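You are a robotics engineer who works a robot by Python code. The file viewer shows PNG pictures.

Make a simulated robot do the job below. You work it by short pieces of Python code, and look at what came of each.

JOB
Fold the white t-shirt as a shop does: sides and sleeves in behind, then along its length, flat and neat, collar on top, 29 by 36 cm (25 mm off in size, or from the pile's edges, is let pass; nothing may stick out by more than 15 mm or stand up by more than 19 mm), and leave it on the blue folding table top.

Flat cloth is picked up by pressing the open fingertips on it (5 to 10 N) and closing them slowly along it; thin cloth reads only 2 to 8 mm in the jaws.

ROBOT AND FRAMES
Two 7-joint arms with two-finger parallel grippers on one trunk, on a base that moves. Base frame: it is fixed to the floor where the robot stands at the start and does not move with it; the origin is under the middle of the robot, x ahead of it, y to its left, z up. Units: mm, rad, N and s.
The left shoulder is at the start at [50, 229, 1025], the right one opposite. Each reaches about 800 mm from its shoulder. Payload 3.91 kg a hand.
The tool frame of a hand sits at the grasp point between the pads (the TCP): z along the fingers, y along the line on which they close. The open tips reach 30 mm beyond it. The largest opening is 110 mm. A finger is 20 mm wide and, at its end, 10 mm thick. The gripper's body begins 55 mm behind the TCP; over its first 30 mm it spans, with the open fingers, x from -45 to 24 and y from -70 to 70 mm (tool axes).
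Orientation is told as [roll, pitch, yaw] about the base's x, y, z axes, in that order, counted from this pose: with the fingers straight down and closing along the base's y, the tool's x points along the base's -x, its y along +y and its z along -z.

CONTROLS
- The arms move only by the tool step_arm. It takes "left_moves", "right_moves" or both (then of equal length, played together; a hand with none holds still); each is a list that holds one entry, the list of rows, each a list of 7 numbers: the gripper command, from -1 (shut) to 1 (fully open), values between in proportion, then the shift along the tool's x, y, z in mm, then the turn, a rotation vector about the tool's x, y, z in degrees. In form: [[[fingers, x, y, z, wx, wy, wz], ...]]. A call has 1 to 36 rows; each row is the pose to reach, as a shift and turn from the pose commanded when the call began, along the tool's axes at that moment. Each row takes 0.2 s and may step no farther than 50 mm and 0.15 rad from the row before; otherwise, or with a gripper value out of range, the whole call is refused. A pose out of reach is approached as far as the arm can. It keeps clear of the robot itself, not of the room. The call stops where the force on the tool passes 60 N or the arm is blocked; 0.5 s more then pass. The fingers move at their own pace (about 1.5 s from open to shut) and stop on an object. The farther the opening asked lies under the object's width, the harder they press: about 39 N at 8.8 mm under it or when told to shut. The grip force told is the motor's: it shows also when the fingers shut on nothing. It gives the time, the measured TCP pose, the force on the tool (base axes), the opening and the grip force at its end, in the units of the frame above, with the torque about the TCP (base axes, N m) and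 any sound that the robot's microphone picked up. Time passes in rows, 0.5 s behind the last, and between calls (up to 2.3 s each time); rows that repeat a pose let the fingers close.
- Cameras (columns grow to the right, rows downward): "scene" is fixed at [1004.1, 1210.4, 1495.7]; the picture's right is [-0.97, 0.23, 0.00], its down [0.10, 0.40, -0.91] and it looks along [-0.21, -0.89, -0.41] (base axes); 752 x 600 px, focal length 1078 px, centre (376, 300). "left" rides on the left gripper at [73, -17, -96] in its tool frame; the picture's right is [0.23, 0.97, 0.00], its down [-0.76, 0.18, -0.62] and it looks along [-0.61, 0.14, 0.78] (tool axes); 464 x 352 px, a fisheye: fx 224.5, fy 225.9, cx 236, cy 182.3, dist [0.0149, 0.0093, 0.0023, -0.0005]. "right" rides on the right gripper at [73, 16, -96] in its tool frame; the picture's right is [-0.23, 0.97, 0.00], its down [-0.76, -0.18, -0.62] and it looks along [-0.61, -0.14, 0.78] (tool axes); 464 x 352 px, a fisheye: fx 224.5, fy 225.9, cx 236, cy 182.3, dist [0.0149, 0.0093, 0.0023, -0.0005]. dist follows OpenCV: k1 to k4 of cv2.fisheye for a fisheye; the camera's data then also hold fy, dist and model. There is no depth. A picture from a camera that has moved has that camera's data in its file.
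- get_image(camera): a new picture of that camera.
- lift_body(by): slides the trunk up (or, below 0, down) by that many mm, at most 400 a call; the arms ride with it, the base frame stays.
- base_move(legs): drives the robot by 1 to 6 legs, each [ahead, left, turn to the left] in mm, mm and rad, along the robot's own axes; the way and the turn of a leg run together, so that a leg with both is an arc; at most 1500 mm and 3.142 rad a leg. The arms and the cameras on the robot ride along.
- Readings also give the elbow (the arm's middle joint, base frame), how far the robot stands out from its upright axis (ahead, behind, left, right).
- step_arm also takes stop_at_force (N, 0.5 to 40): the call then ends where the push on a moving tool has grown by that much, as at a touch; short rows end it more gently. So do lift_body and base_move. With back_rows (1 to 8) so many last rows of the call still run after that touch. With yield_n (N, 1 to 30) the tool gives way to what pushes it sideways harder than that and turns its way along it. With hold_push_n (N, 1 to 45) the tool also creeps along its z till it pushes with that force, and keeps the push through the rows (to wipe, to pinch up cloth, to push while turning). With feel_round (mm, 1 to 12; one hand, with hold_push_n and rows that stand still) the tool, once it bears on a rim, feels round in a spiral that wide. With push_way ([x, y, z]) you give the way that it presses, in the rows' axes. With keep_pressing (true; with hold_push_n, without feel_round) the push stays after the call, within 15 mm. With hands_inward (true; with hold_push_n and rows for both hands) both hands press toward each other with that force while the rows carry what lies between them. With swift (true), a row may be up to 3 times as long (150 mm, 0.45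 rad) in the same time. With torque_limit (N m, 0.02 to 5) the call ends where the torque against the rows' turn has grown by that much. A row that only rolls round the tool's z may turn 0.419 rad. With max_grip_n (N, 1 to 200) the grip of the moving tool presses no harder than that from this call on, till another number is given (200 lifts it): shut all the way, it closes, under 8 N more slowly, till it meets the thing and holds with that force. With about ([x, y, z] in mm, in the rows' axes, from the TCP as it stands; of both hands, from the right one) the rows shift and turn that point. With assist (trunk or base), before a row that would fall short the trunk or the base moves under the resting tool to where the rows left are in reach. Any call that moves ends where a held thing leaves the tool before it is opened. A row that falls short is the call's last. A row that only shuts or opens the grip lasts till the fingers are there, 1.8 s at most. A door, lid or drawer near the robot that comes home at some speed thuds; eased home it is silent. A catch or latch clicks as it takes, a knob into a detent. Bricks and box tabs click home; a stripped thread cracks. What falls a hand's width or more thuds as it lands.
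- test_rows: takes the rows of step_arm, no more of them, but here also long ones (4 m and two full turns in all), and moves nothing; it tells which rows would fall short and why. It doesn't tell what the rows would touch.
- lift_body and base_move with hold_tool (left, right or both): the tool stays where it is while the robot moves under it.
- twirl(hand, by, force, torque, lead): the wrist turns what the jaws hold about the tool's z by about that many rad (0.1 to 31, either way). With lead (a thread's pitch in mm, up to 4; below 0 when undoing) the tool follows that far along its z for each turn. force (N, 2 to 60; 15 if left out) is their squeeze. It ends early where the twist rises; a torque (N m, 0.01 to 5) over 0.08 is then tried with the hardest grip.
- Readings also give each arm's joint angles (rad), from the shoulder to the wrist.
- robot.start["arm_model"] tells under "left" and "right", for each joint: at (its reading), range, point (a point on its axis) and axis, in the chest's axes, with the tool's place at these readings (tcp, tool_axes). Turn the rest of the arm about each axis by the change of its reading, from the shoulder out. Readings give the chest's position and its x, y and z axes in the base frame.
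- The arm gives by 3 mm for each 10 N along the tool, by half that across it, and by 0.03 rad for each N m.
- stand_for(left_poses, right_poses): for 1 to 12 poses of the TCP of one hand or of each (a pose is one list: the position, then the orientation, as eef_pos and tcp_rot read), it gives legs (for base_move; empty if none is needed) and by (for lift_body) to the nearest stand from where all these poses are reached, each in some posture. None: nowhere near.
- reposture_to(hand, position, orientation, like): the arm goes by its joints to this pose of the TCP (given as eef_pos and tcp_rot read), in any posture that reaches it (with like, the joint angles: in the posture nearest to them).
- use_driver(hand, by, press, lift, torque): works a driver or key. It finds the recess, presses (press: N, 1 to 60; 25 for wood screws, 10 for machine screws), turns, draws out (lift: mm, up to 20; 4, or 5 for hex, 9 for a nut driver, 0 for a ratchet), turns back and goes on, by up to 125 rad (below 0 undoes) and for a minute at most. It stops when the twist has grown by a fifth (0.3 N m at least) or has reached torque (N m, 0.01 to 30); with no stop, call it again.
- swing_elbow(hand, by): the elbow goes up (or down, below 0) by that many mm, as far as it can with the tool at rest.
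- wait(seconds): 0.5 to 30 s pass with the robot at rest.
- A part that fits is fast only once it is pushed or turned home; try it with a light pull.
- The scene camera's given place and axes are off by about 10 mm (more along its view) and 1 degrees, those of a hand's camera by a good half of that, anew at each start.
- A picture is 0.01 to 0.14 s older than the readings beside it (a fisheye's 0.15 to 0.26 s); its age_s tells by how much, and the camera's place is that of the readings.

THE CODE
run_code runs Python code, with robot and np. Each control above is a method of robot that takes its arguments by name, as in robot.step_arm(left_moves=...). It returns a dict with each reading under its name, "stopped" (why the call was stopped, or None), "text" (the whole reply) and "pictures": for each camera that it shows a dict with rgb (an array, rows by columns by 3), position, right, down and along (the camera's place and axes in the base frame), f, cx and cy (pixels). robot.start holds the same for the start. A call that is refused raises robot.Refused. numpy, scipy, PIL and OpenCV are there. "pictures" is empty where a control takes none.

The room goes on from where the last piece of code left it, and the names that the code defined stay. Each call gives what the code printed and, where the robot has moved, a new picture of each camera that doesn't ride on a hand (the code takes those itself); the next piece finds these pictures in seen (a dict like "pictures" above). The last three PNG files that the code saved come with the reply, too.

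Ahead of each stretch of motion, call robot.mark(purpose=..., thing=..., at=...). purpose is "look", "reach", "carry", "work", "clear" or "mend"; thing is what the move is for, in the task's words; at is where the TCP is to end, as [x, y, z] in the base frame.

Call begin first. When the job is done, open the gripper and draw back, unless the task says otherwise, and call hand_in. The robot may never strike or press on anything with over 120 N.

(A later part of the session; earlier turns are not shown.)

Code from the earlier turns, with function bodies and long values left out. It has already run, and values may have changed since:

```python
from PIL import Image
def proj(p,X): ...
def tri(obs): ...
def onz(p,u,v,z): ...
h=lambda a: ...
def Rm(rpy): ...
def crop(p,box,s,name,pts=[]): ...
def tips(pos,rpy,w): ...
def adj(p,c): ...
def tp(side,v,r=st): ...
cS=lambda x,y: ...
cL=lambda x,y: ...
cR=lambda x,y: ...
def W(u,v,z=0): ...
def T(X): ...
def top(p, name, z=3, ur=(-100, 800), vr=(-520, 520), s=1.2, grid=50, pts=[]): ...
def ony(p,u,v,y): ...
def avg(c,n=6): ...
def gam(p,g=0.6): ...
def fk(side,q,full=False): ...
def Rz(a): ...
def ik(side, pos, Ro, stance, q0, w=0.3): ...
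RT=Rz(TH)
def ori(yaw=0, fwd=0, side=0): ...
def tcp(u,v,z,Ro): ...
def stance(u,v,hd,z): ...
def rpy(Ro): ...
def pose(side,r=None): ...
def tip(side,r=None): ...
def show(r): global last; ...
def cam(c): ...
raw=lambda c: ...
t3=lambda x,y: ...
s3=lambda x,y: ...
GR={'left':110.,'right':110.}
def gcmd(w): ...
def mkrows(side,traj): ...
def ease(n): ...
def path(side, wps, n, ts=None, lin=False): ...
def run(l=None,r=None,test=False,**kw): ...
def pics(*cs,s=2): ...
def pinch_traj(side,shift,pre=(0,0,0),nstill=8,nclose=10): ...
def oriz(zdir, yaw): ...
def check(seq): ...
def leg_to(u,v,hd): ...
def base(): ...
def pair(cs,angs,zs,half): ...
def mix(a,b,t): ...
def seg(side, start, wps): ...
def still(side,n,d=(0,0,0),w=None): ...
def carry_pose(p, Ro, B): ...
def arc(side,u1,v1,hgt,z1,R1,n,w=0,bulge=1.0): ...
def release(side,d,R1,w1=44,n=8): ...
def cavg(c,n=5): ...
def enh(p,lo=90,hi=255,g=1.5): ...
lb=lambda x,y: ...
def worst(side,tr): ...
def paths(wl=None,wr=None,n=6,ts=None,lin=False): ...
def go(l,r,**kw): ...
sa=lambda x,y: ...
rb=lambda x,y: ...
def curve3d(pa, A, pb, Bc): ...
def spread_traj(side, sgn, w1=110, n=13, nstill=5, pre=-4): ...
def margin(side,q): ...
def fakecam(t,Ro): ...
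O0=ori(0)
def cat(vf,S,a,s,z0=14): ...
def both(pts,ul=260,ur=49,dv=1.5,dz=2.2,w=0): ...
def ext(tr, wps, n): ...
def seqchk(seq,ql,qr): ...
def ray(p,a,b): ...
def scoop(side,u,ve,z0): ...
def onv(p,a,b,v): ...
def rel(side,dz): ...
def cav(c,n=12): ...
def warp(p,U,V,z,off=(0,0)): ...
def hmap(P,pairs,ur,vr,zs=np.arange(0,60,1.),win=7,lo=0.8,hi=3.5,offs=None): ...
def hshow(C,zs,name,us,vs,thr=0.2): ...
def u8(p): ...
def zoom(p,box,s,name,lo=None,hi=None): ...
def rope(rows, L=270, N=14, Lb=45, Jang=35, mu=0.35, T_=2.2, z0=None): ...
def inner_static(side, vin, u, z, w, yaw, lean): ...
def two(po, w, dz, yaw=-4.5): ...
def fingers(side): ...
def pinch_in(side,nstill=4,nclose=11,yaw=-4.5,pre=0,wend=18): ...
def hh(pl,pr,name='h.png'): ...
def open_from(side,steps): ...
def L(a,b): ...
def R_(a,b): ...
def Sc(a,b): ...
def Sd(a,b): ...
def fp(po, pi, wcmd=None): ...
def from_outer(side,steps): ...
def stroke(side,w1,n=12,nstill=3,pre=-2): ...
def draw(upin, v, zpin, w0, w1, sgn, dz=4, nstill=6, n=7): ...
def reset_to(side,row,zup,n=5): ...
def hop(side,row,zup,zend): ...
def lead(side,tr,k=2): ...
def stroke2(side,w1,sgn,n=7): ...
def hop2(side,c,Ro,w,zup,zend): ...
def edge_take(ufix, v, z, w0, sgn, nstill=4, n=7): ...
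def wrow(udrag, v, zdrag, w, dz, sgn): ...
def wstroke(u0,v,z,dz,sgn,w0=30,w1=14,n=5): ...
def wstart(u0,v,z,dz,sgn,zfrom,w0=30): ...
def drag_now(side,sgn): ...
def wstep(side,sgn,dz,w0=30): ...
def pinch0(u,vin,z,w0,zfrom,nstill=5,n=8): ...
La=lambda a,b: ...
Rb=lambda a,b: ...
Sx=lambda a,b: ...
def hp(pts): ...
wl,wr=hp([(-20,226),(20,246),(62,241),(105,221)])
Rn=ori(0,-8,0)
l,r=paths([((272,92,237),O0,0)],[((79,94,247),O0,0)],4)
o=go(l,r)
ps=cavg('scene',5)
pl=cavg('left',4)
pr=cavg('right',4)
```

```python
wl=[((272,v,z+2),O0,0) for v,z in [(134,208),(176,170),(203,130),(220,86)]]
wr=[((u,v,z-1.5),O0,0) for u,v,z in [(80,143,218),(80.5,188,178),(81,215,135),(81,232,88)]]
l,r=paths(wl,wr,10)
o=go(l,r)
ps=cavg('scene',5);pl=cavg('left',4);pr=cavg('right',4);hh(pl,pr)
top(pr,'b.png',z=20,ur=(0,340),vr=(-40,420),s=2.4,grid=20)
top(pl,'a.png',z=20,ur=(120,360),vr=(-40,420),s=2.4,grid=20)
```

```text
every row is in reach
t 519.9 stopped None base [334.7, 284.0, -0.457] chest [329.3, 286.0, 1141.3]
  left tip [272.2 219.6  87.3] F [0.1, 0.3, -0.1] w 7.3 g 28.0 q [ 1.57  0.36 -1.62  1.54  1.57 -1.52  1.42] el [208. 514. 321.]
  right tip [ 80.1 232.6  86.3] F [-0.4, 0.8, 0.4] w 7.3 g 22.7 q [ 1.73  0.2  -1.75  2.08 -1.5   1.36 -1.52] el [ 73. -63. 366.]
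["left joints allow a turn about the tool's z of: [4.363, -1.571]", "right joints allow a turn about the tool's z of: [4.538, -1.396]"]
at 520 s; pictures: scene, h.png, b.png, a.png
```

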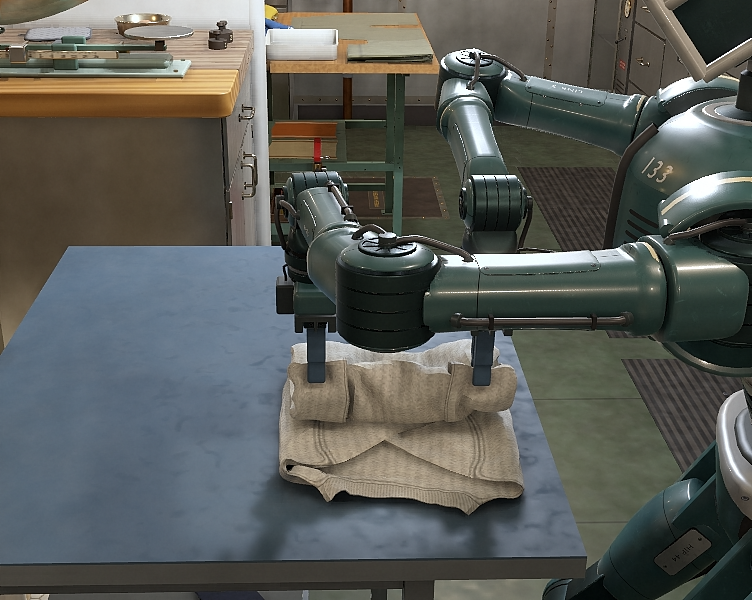

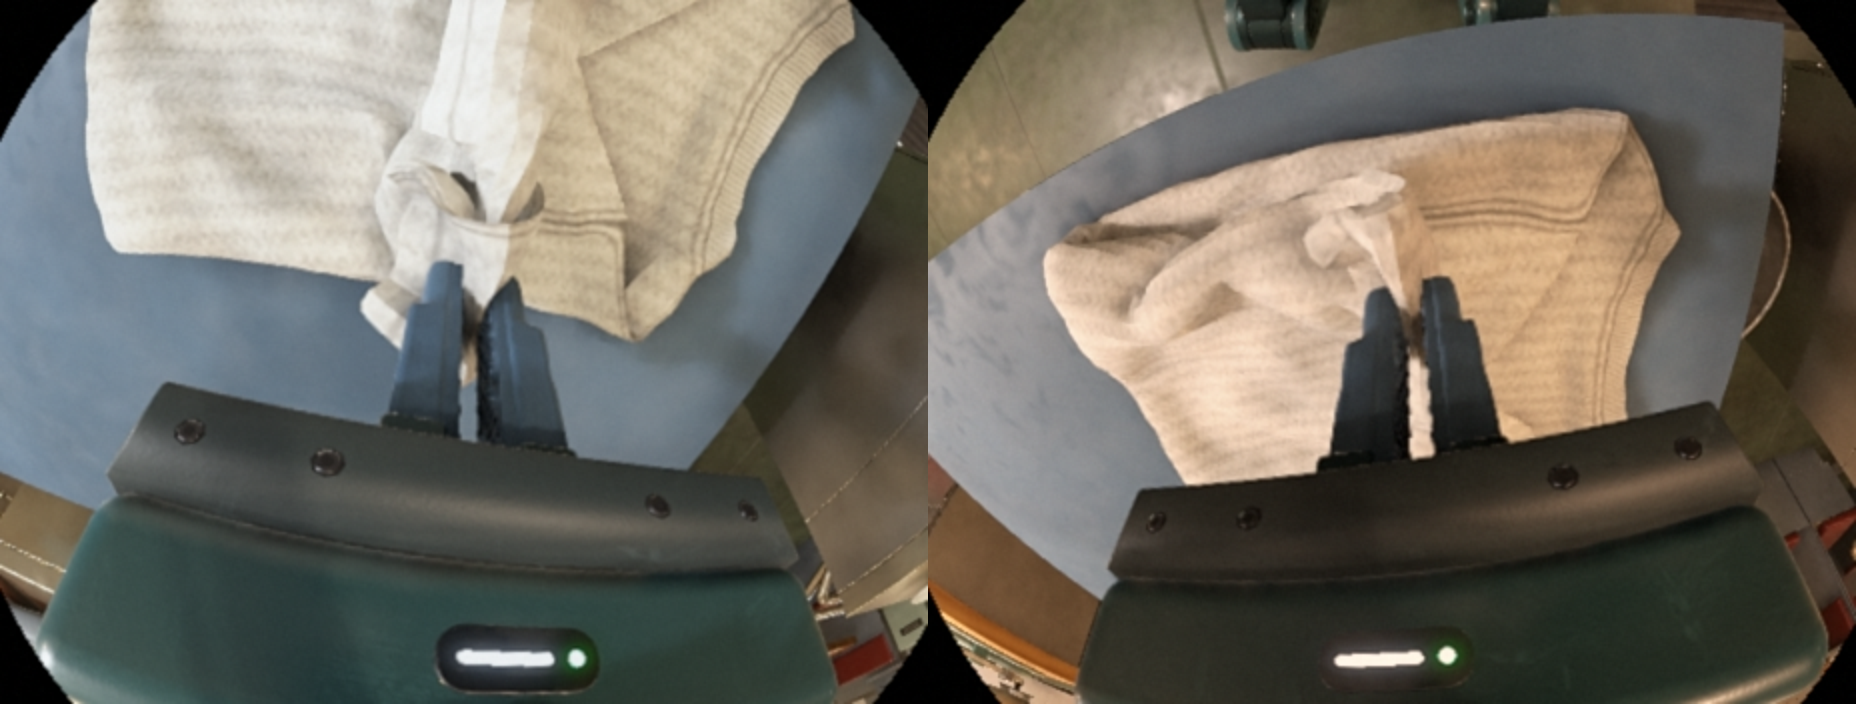

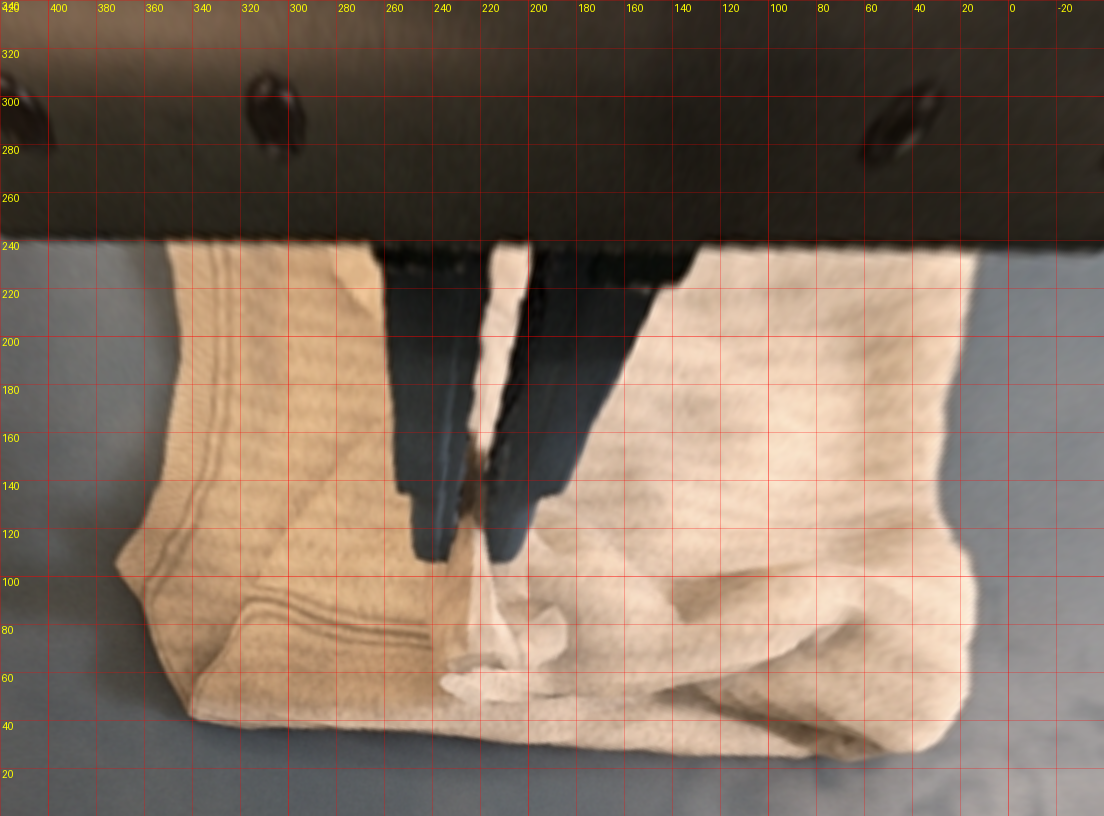

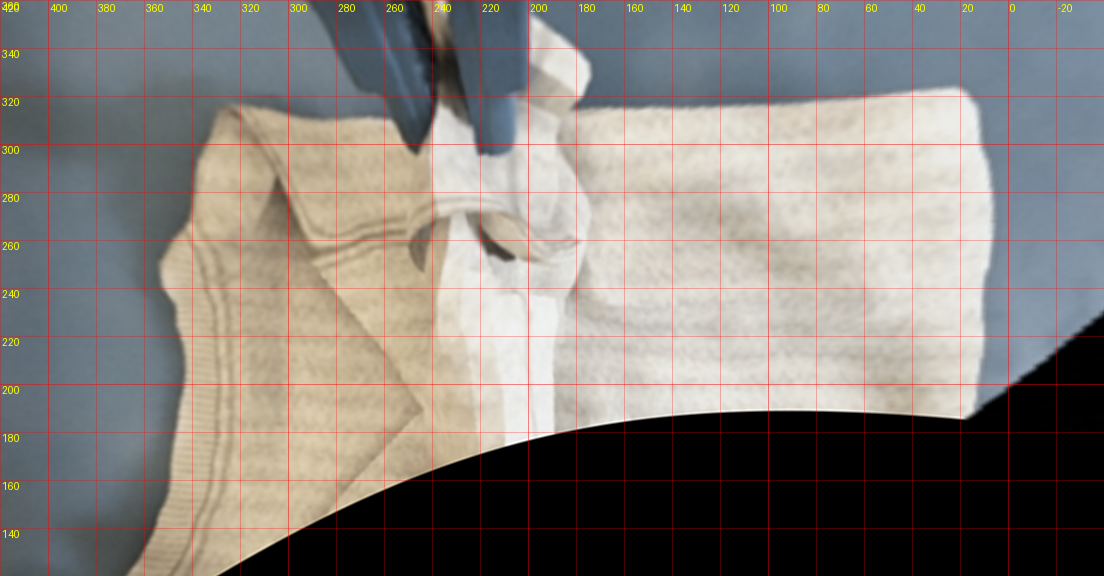

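```python
robot.mark(purpose='mend',thing='white t-shirt: set the cross fold 15 mm further from the collar',at=tcp(272,228,32,O0).tolist())
wl=[((272,v,z+2),O0,0) for v,z in [(175,160),(104,204)]]
wr=[((u,v,z-1.5),O0,0) for u,v,z in [(80,183,162),(80,108,202)]]
l,r=paths(wl,wr,7)
o=go(l,r)
o=robot.base_move(legs=[leg_to(base()[0],base()[1]-178,base()[2])]);show(o)
ps=cavg('scene',5);pl=cavg('left',3);pr=cavg('right',3);hh(pl,pr)
crop(ps,(270,180,540,520),3,'c.png')
```

```text
every row is in reach
t 522.1 stopped None base [334.7, 284.0, -0.457] chest [329.5, 286.2, 1142.0]
  left tip [271.9 104.  206.6] F [-0.1, 0.3, -0.4] w 7.3 g 28.5 q [ 1.76 -0.06 -1.52  1.01  1.71 -1.71  1.33] el [183. 388. 382.]
  right tip [ 79.9 107.8 201.1] F [-0.5, 1.5, -0.1] w 7.3 g 23.4 q [ 1.91  0.67 -1.56  2.2  -1.22  1.59 -1.85] el [ -20. -176.  408.]
["left joints allow a turn about the tool's z of: [4.189, -1.745]", "right joints allow a turn about the tool's z of: [5.585, -1.222]"]
t 524.8 stopped None base [293.3, 115.9, -0.456] chest [293.0, 114.9, 1141.9]
  left tip [273.  -71.2 206.3] F [-0.2, 0.4, -0.1] w 7.3 g 27.7 q [ 1.76 -0.06 -1.52  1.02  1.71 -1.71  1.33] el [184. 213. 382.]
  right tip [ 81.2 -67.1 200.5] F [-0.4, 0.9, 0.0] w 7.3 g 22.5 q [ 1.91  0.66 -1.56  2.2  -1.23  1.59 -1.85] el [ -18. -351.  408.]
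at 525 s; pictures: scene, h.png, c.png
```

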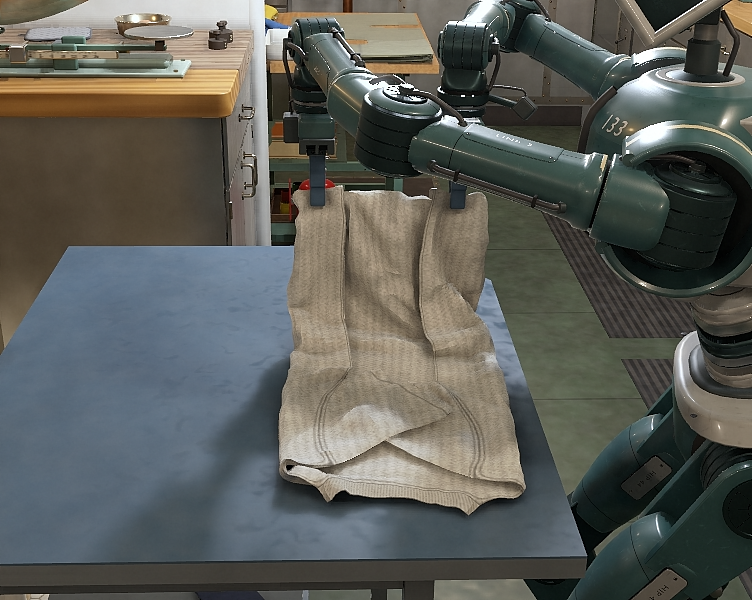

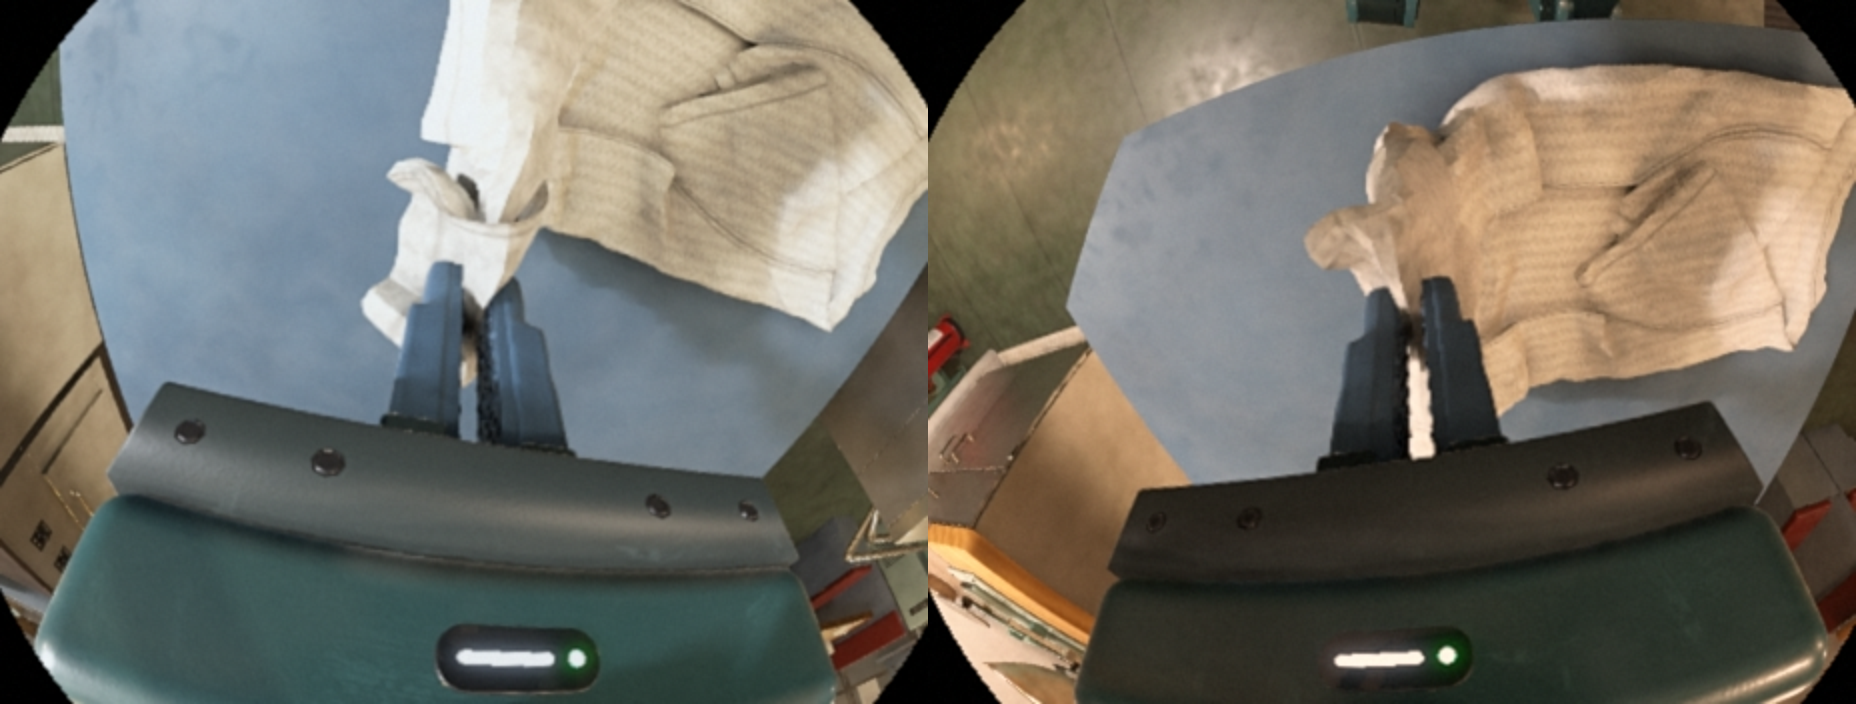

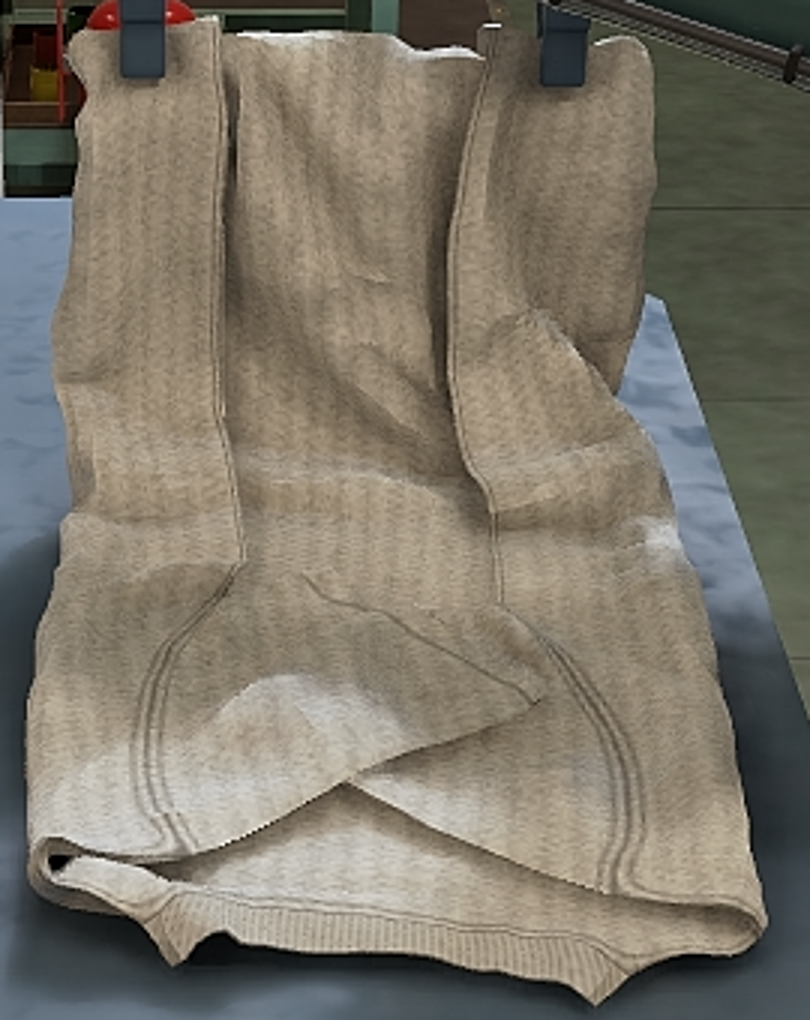

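```python
robot.mark(purpose='mend',thing='white t-shirt: lay the hem half flat and pull the kink out',at=tcp(80,-245,10,ori(20,0,0)).tolist())
o=robot.base_move(legs=[leg_to(-200,-45,-14)],hold_tool='both');show(o)
wl=[((272,v,z+2),O0,0) for v,z in [(-150,130),(-208,55),(-232,14)]]
wr=[((u,v,z-1.5),ori(y_,0,0),0) for u,v,z,y_ in [(80,-152,130,6),(78,-212,55,16),(77,-240,14,24)]]
l,r=paths(wl,wr,9)
o=go(l,r)
ps=cavg('scene',5);pl=cavg('left',3);pr=cavg('right',3);hh(pl,pr)
top(ps,'t.png',z=8,ur=(-30,400),vr=(-340,440),s=1.8)
```

```text
t 529.1 stopped None base [263.9, -41.2, -0.459] chest [263.2, -38.9, 1141.1]
  left tip [273.3 -69.3 206.4] F [-0.1, 0.4, -0.3] w 7.3 g 28.3 q [ 1.75  0.48 -1.48  1.62  1.74 -1.73  1.4 ] el [205. 219. 374.]
  right tip [ 81.5 -65.4 200.2] F [-0.2, 1.1, 0.0] w 7.3 g 22.4 q [ 1.93  0.12 -1.53  1.96 -1.21  1.51 -1.55] el [  70. -365.  432.]
every row is in reach
t 531.8 stopped None base [263.9, -41.3, -0.459] chest [262.9, -39.1, 1140.6]
  left tip [ 271.3 -232.1   16.1] F [0.0, 0.4, 0.9] w 7.3 g 28.5 q [ 1.44 -0.05 -1.66  1.05  1.5  -1.43  1.36] el [191.  55. 278.]
  right tip [  76.9 -239.9   13.4] F [-0.2, 1.3, 2.2] w 7.3 g 22.6 q [ 1.61  0.68 -1.94  2.25 -1.78  1.28 -2.21] el [  -6. -515.  323.]
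["left joints allow a turn about the tool's z of: [4.363, -1.571]", "right joints allow a turn about the tool's z of: [5.236, -0.698]"]
at 532 s; pictures: scene, h.png, t.png
```

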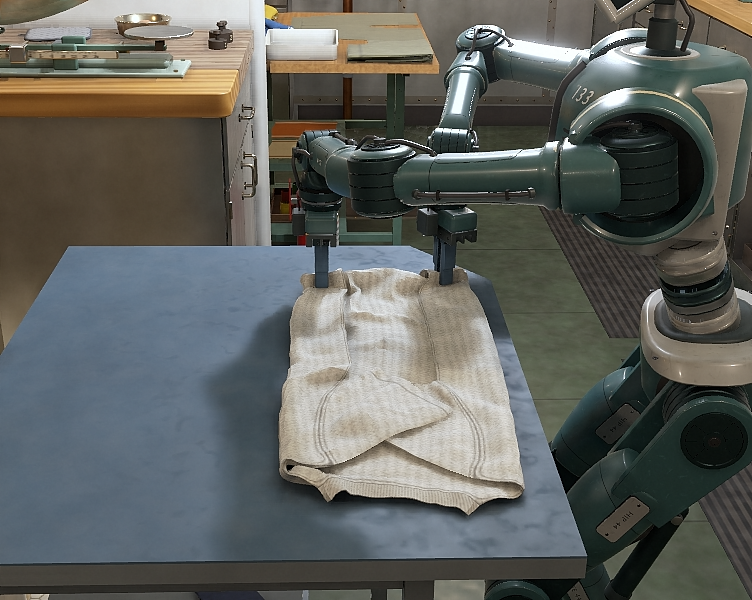

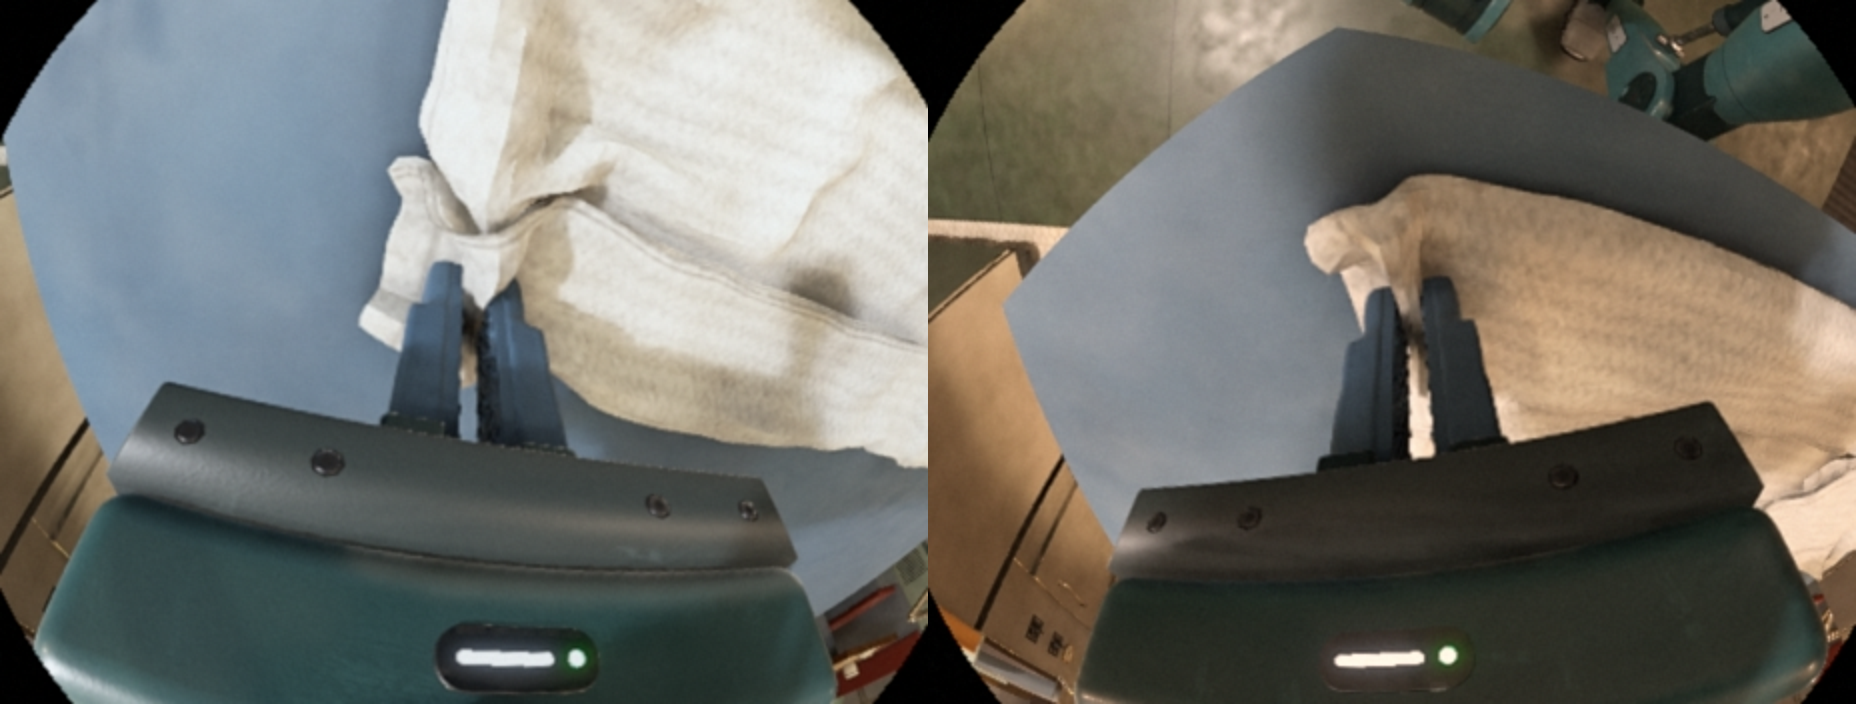

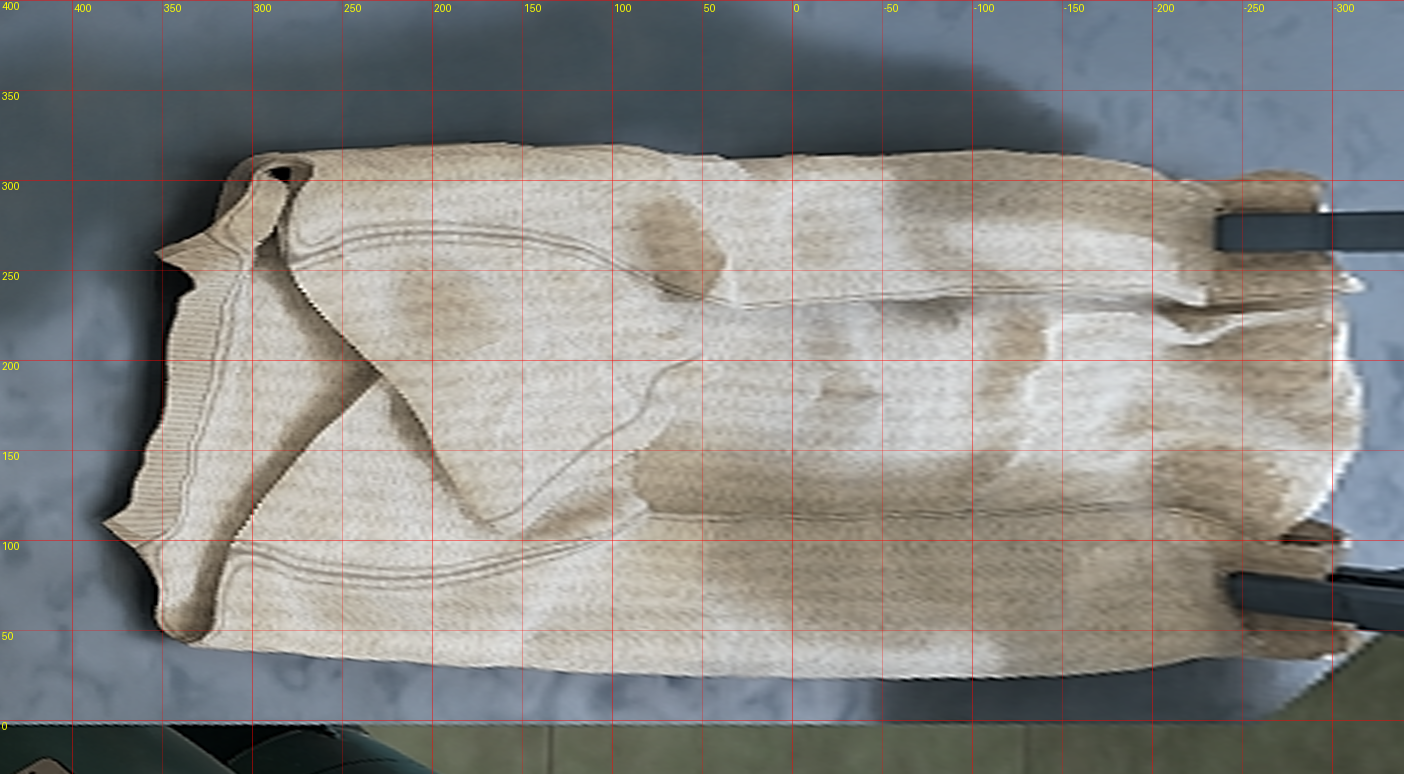

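```python
robot.mark(purpose='mend',thing='white t-shirt: fold the hem half up again, shorter',at=tcp(272,228,32,O0).tolist())
wl=[((272,v,z+2),O0,0) for v,z in [(-218,56),(-197,100),(-163,155),(-98,212),(-42,236)]]
wr=[((u,v,z-1.5),ori(y_,f_,0),0) for u,v,z,y_,f_ in [(78,-225,56,17,-2),(79,-204,101,12,-4),(80,-168,159,7,-6),(80,-101,218,3,-8),(80,-42,243,0,-8)]]
l,r=paths(wl,wr,11)
o=go(l,r)
o=robot.base_move(legs=[leg_to(-200,125,-14)],hold_tool='both');show(o)
ps=cavg('scene',5);pl=cavg('left',3);pr=cavg('right',3);hh(pl,pr)
crop(ps,(270,150,540,520),3,'c.png')
top(ps,'t.png',z=8,ur=(-30,400),vr=(-100,440),s=1.8)
```

```text
every row is in reach
t 534.7 stopped None base [263.9, -41.3, -0.459] chest [263.1, -39.3, 1141.1]
  left tip [271.6 -43.1 238.4] F [0.0, 0.3, -0.6] w 7.3 g 28.2 q [ 1.8   0.54 -1.44  1.65  1.78 -1.81  1.39] el [199. 238. 386.]
  right tip [ 80.2 -41.7 240.6] F [-0.4, 1.0, 0.0] w 7.0 g 22.5 q [ 2.    0.03 -1.51  1.75 -0.99  1.58 -1.66] el [  68. -338.  452.]
["left joints allow a turn about the tool's z of: [4.363, -1.571]", "right joints allow a turn about the tool's z of: [3.665, -1.396]"]
t 538.9 stopped None base [297.9, 123.2, -0.459] chest [297.5, 124.5, 1141.3]
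  left tip [270.  -46.7 238.9] F [-0.1, 0.4, -0.3] w 7.3 g 28.3 q [ 1.81 -0.01 -1.47  1.07  1.74 -1.77  1.36] el [187. 235. 397.]
  right tip [ 79.1 -46.  240.4] F [-0.5, 1.1, 0.0] w 7.0 g 22.1 q [ 1.95  0.58 -1.51  2.04 -1.03  1.71 -1.89] el [  -4. -322.  423.]
at 539 s; pictures: scene, h.png, c.png, t.png
```

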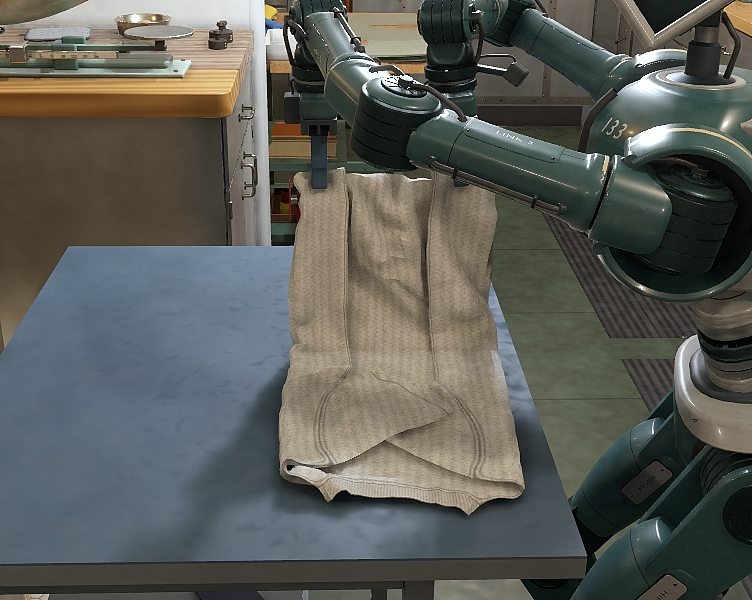

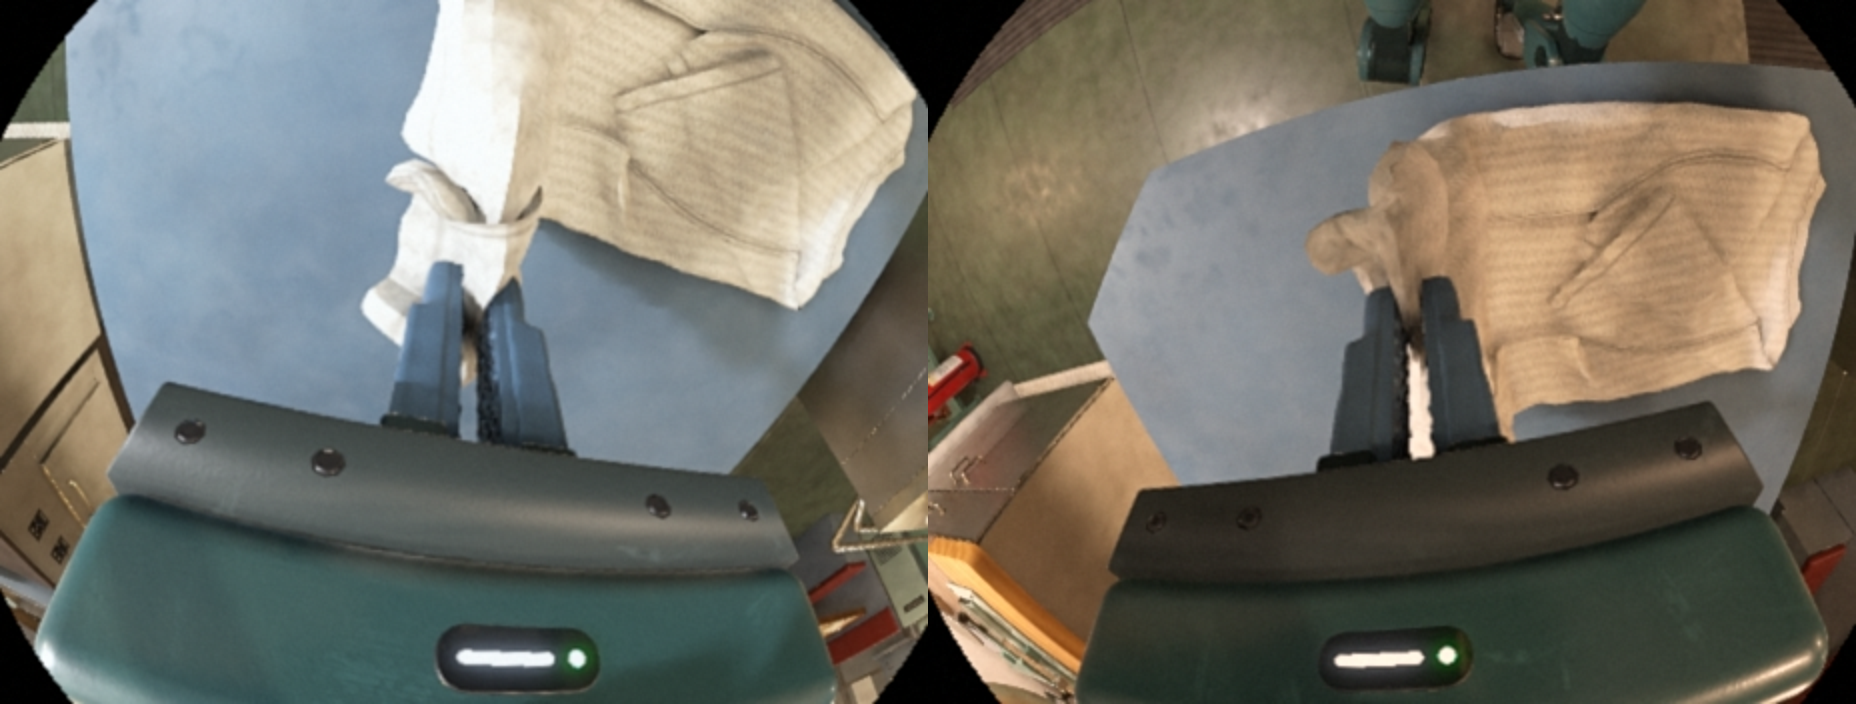

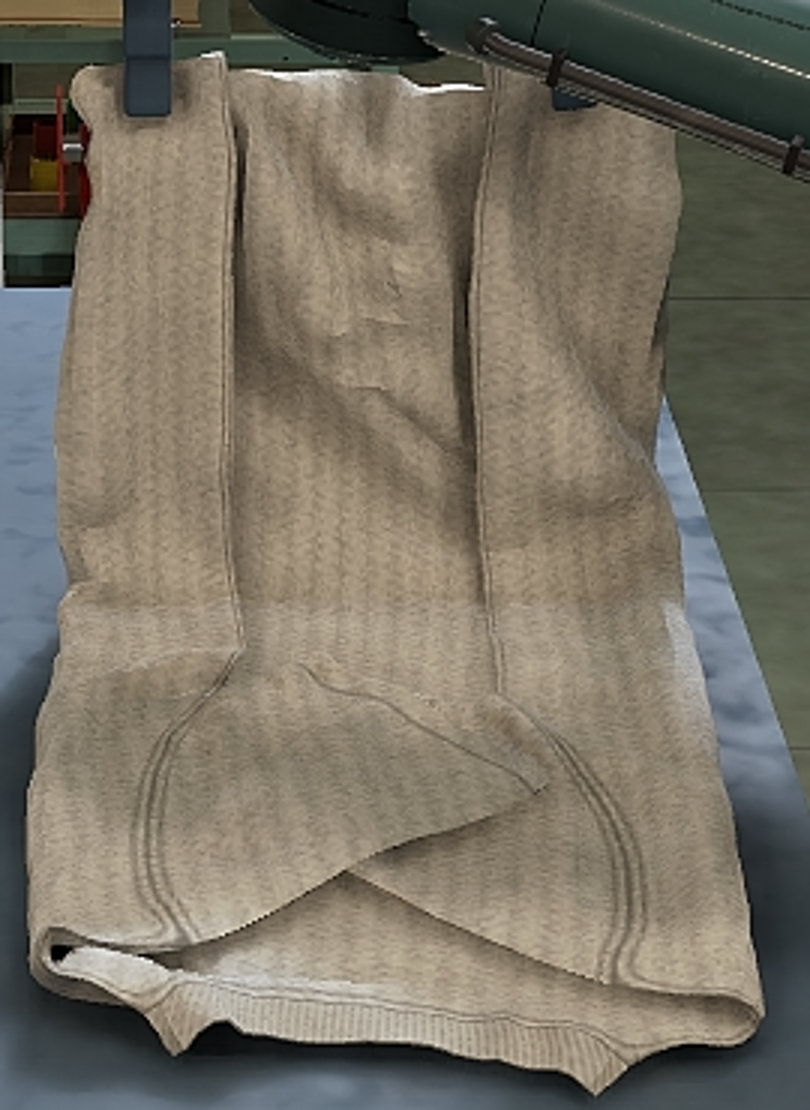

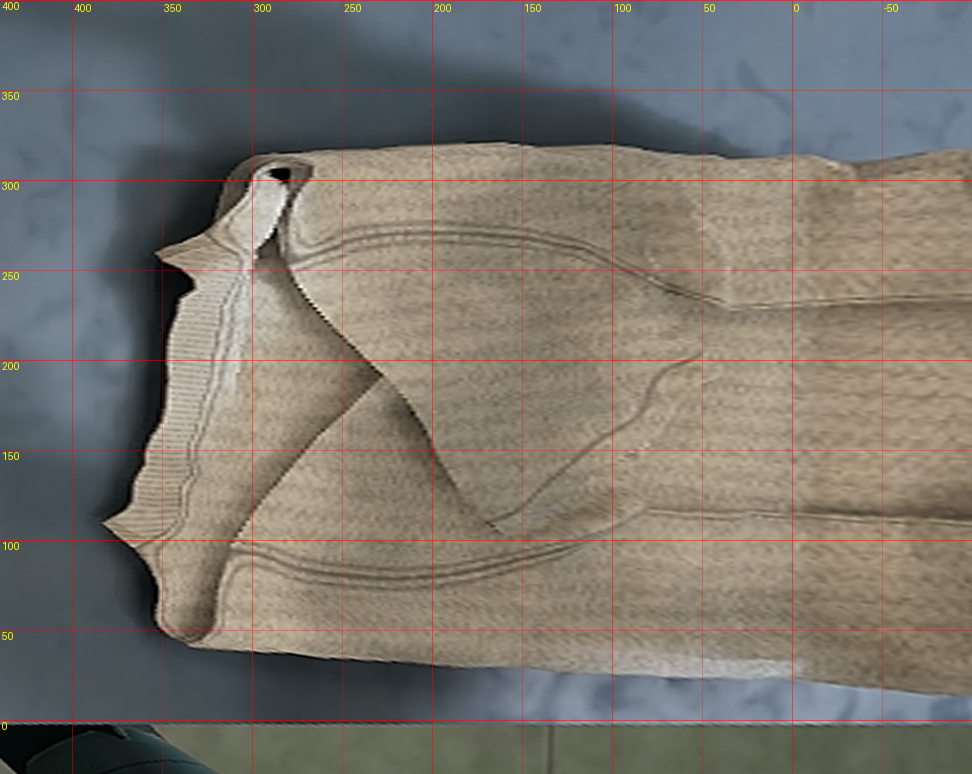

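```python
print(tip('left'),tip('right'),base(),GR)
```

```text
[269.99  -46.666 238.9  ] [ 79.14  -45.954 240.389] [-201.3  121.3  -13.9] {'left': 0.0, 'right': 0.0}
at 539 s; pictures: none, as the robot has not moved
```

```python
ps=cavg('scene');pl=cavg('left');pr=cavg('right')
Image.fromarray(ps['rgb']).resize((1504,1200),Image.BICUBIC).save('s.png');hh(pl,pr)
```

```text
at 539 s; pictures: s.png, h.png
```

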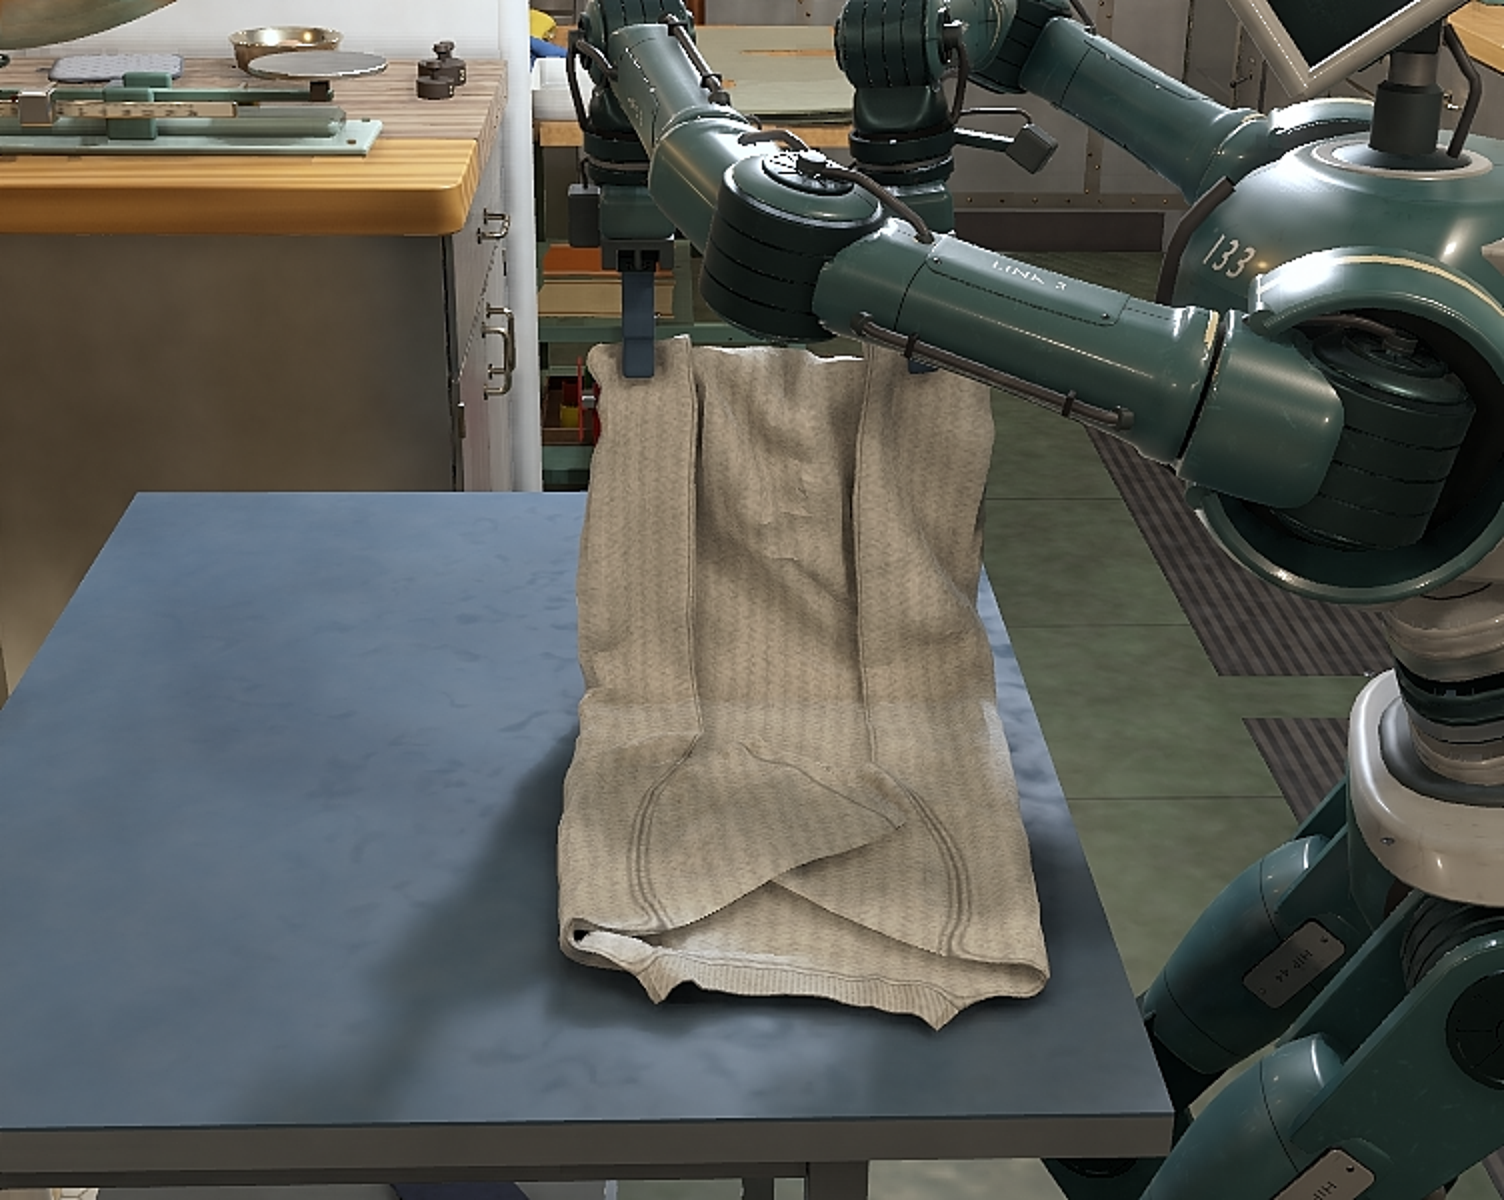

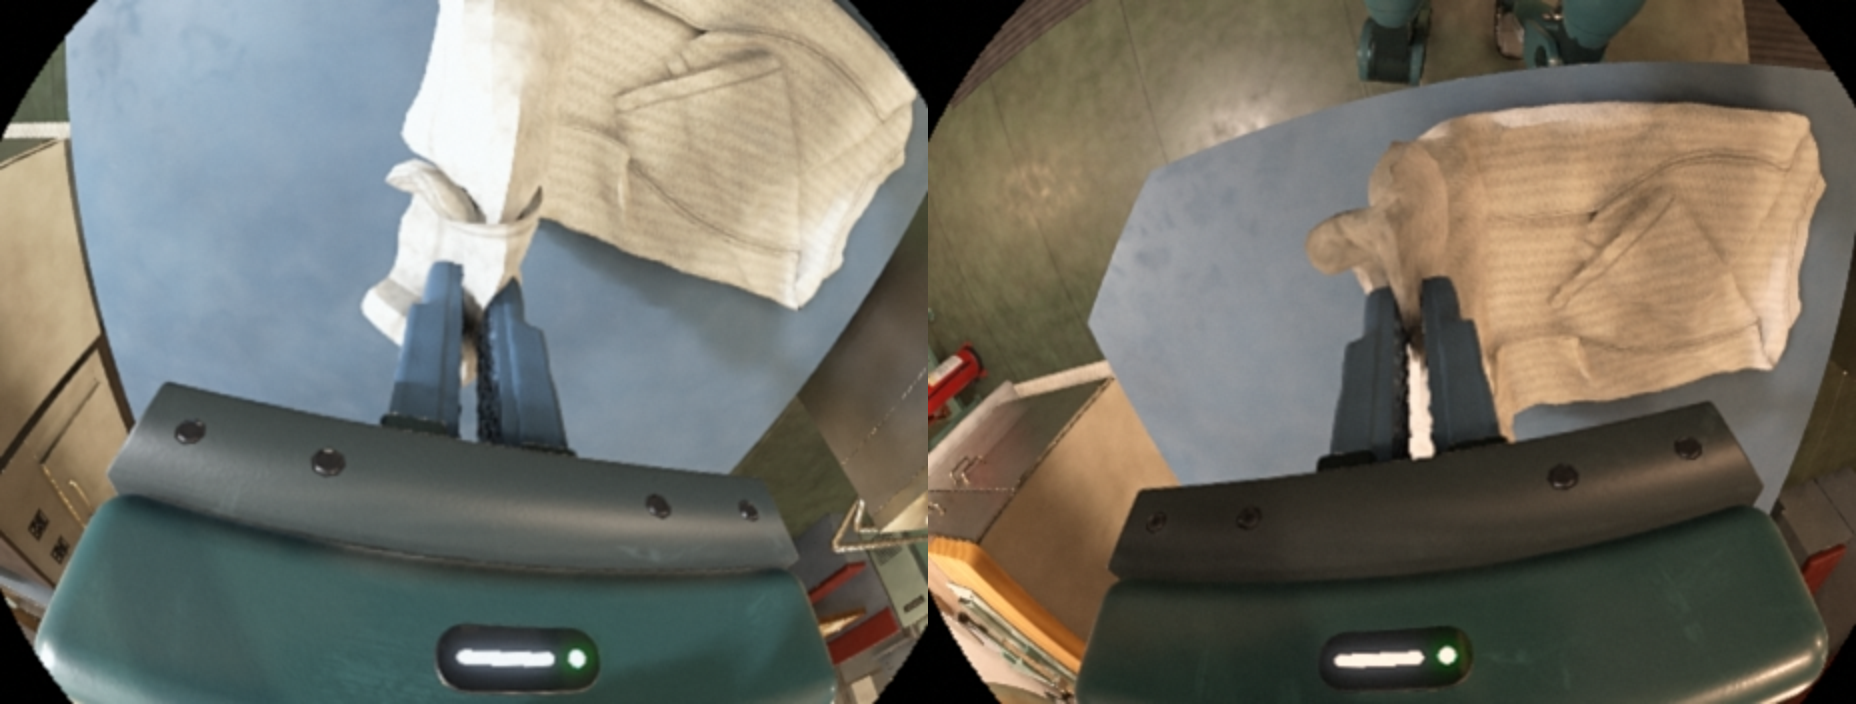

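```python
wl=[((272,18,245),O0,0),((272,55,244),O0,0),((272,92,233),O0,0)]
wr=[((80,22,248.5),ori(0,-6,0),0),((80,60,246.5),ori(0,-5,0),0),((80,98,235.5),ori(0,-4,0),0)]
l,r=paths(wl,wr,n=10)
robot.mark(purpose="work",thing="white t-shirt: fold the hem half over the collar half",at=tcp(272,92,233,O0).tolist())
o=go(l,r)
ps=cavg('scene');pl=cavg('left');pr=cavg('right')
Image.fromarray(ps['rgb']).resize((1504,1200),Image.BICUBIC).save('s.png');hh(pl,pr)
```

```text
every row is in reach
t 541.9 stopped None base [298.0, 123.2, -0.459] chest [297.5, 124.3, 1141.1]
  left tip [271.7  91.8 232.8] F [-0.1, 0.2, -0.2] w 7.3 g 28.2 q [ 1.78  0.45 -1.44  1.57  1.76 -1.79  1.41] el [204. 376. 383.]
  right tip [ 79.8  98.1 235.6] F [-0.5, 0.8, 0.1] w 7.0 g 22.4 q [ 2.    0.13 -1.5   1.88 -1.06  1.56 -1.63] el [  59. -200.  451.]
["left joints allow a turn about the tool's z of: [4.363, -1.571]", "right joints allow a turn about the tool's z of: [4.189, -1.396]"]
at 549 s; pictures: scene, s.png, h.png
```

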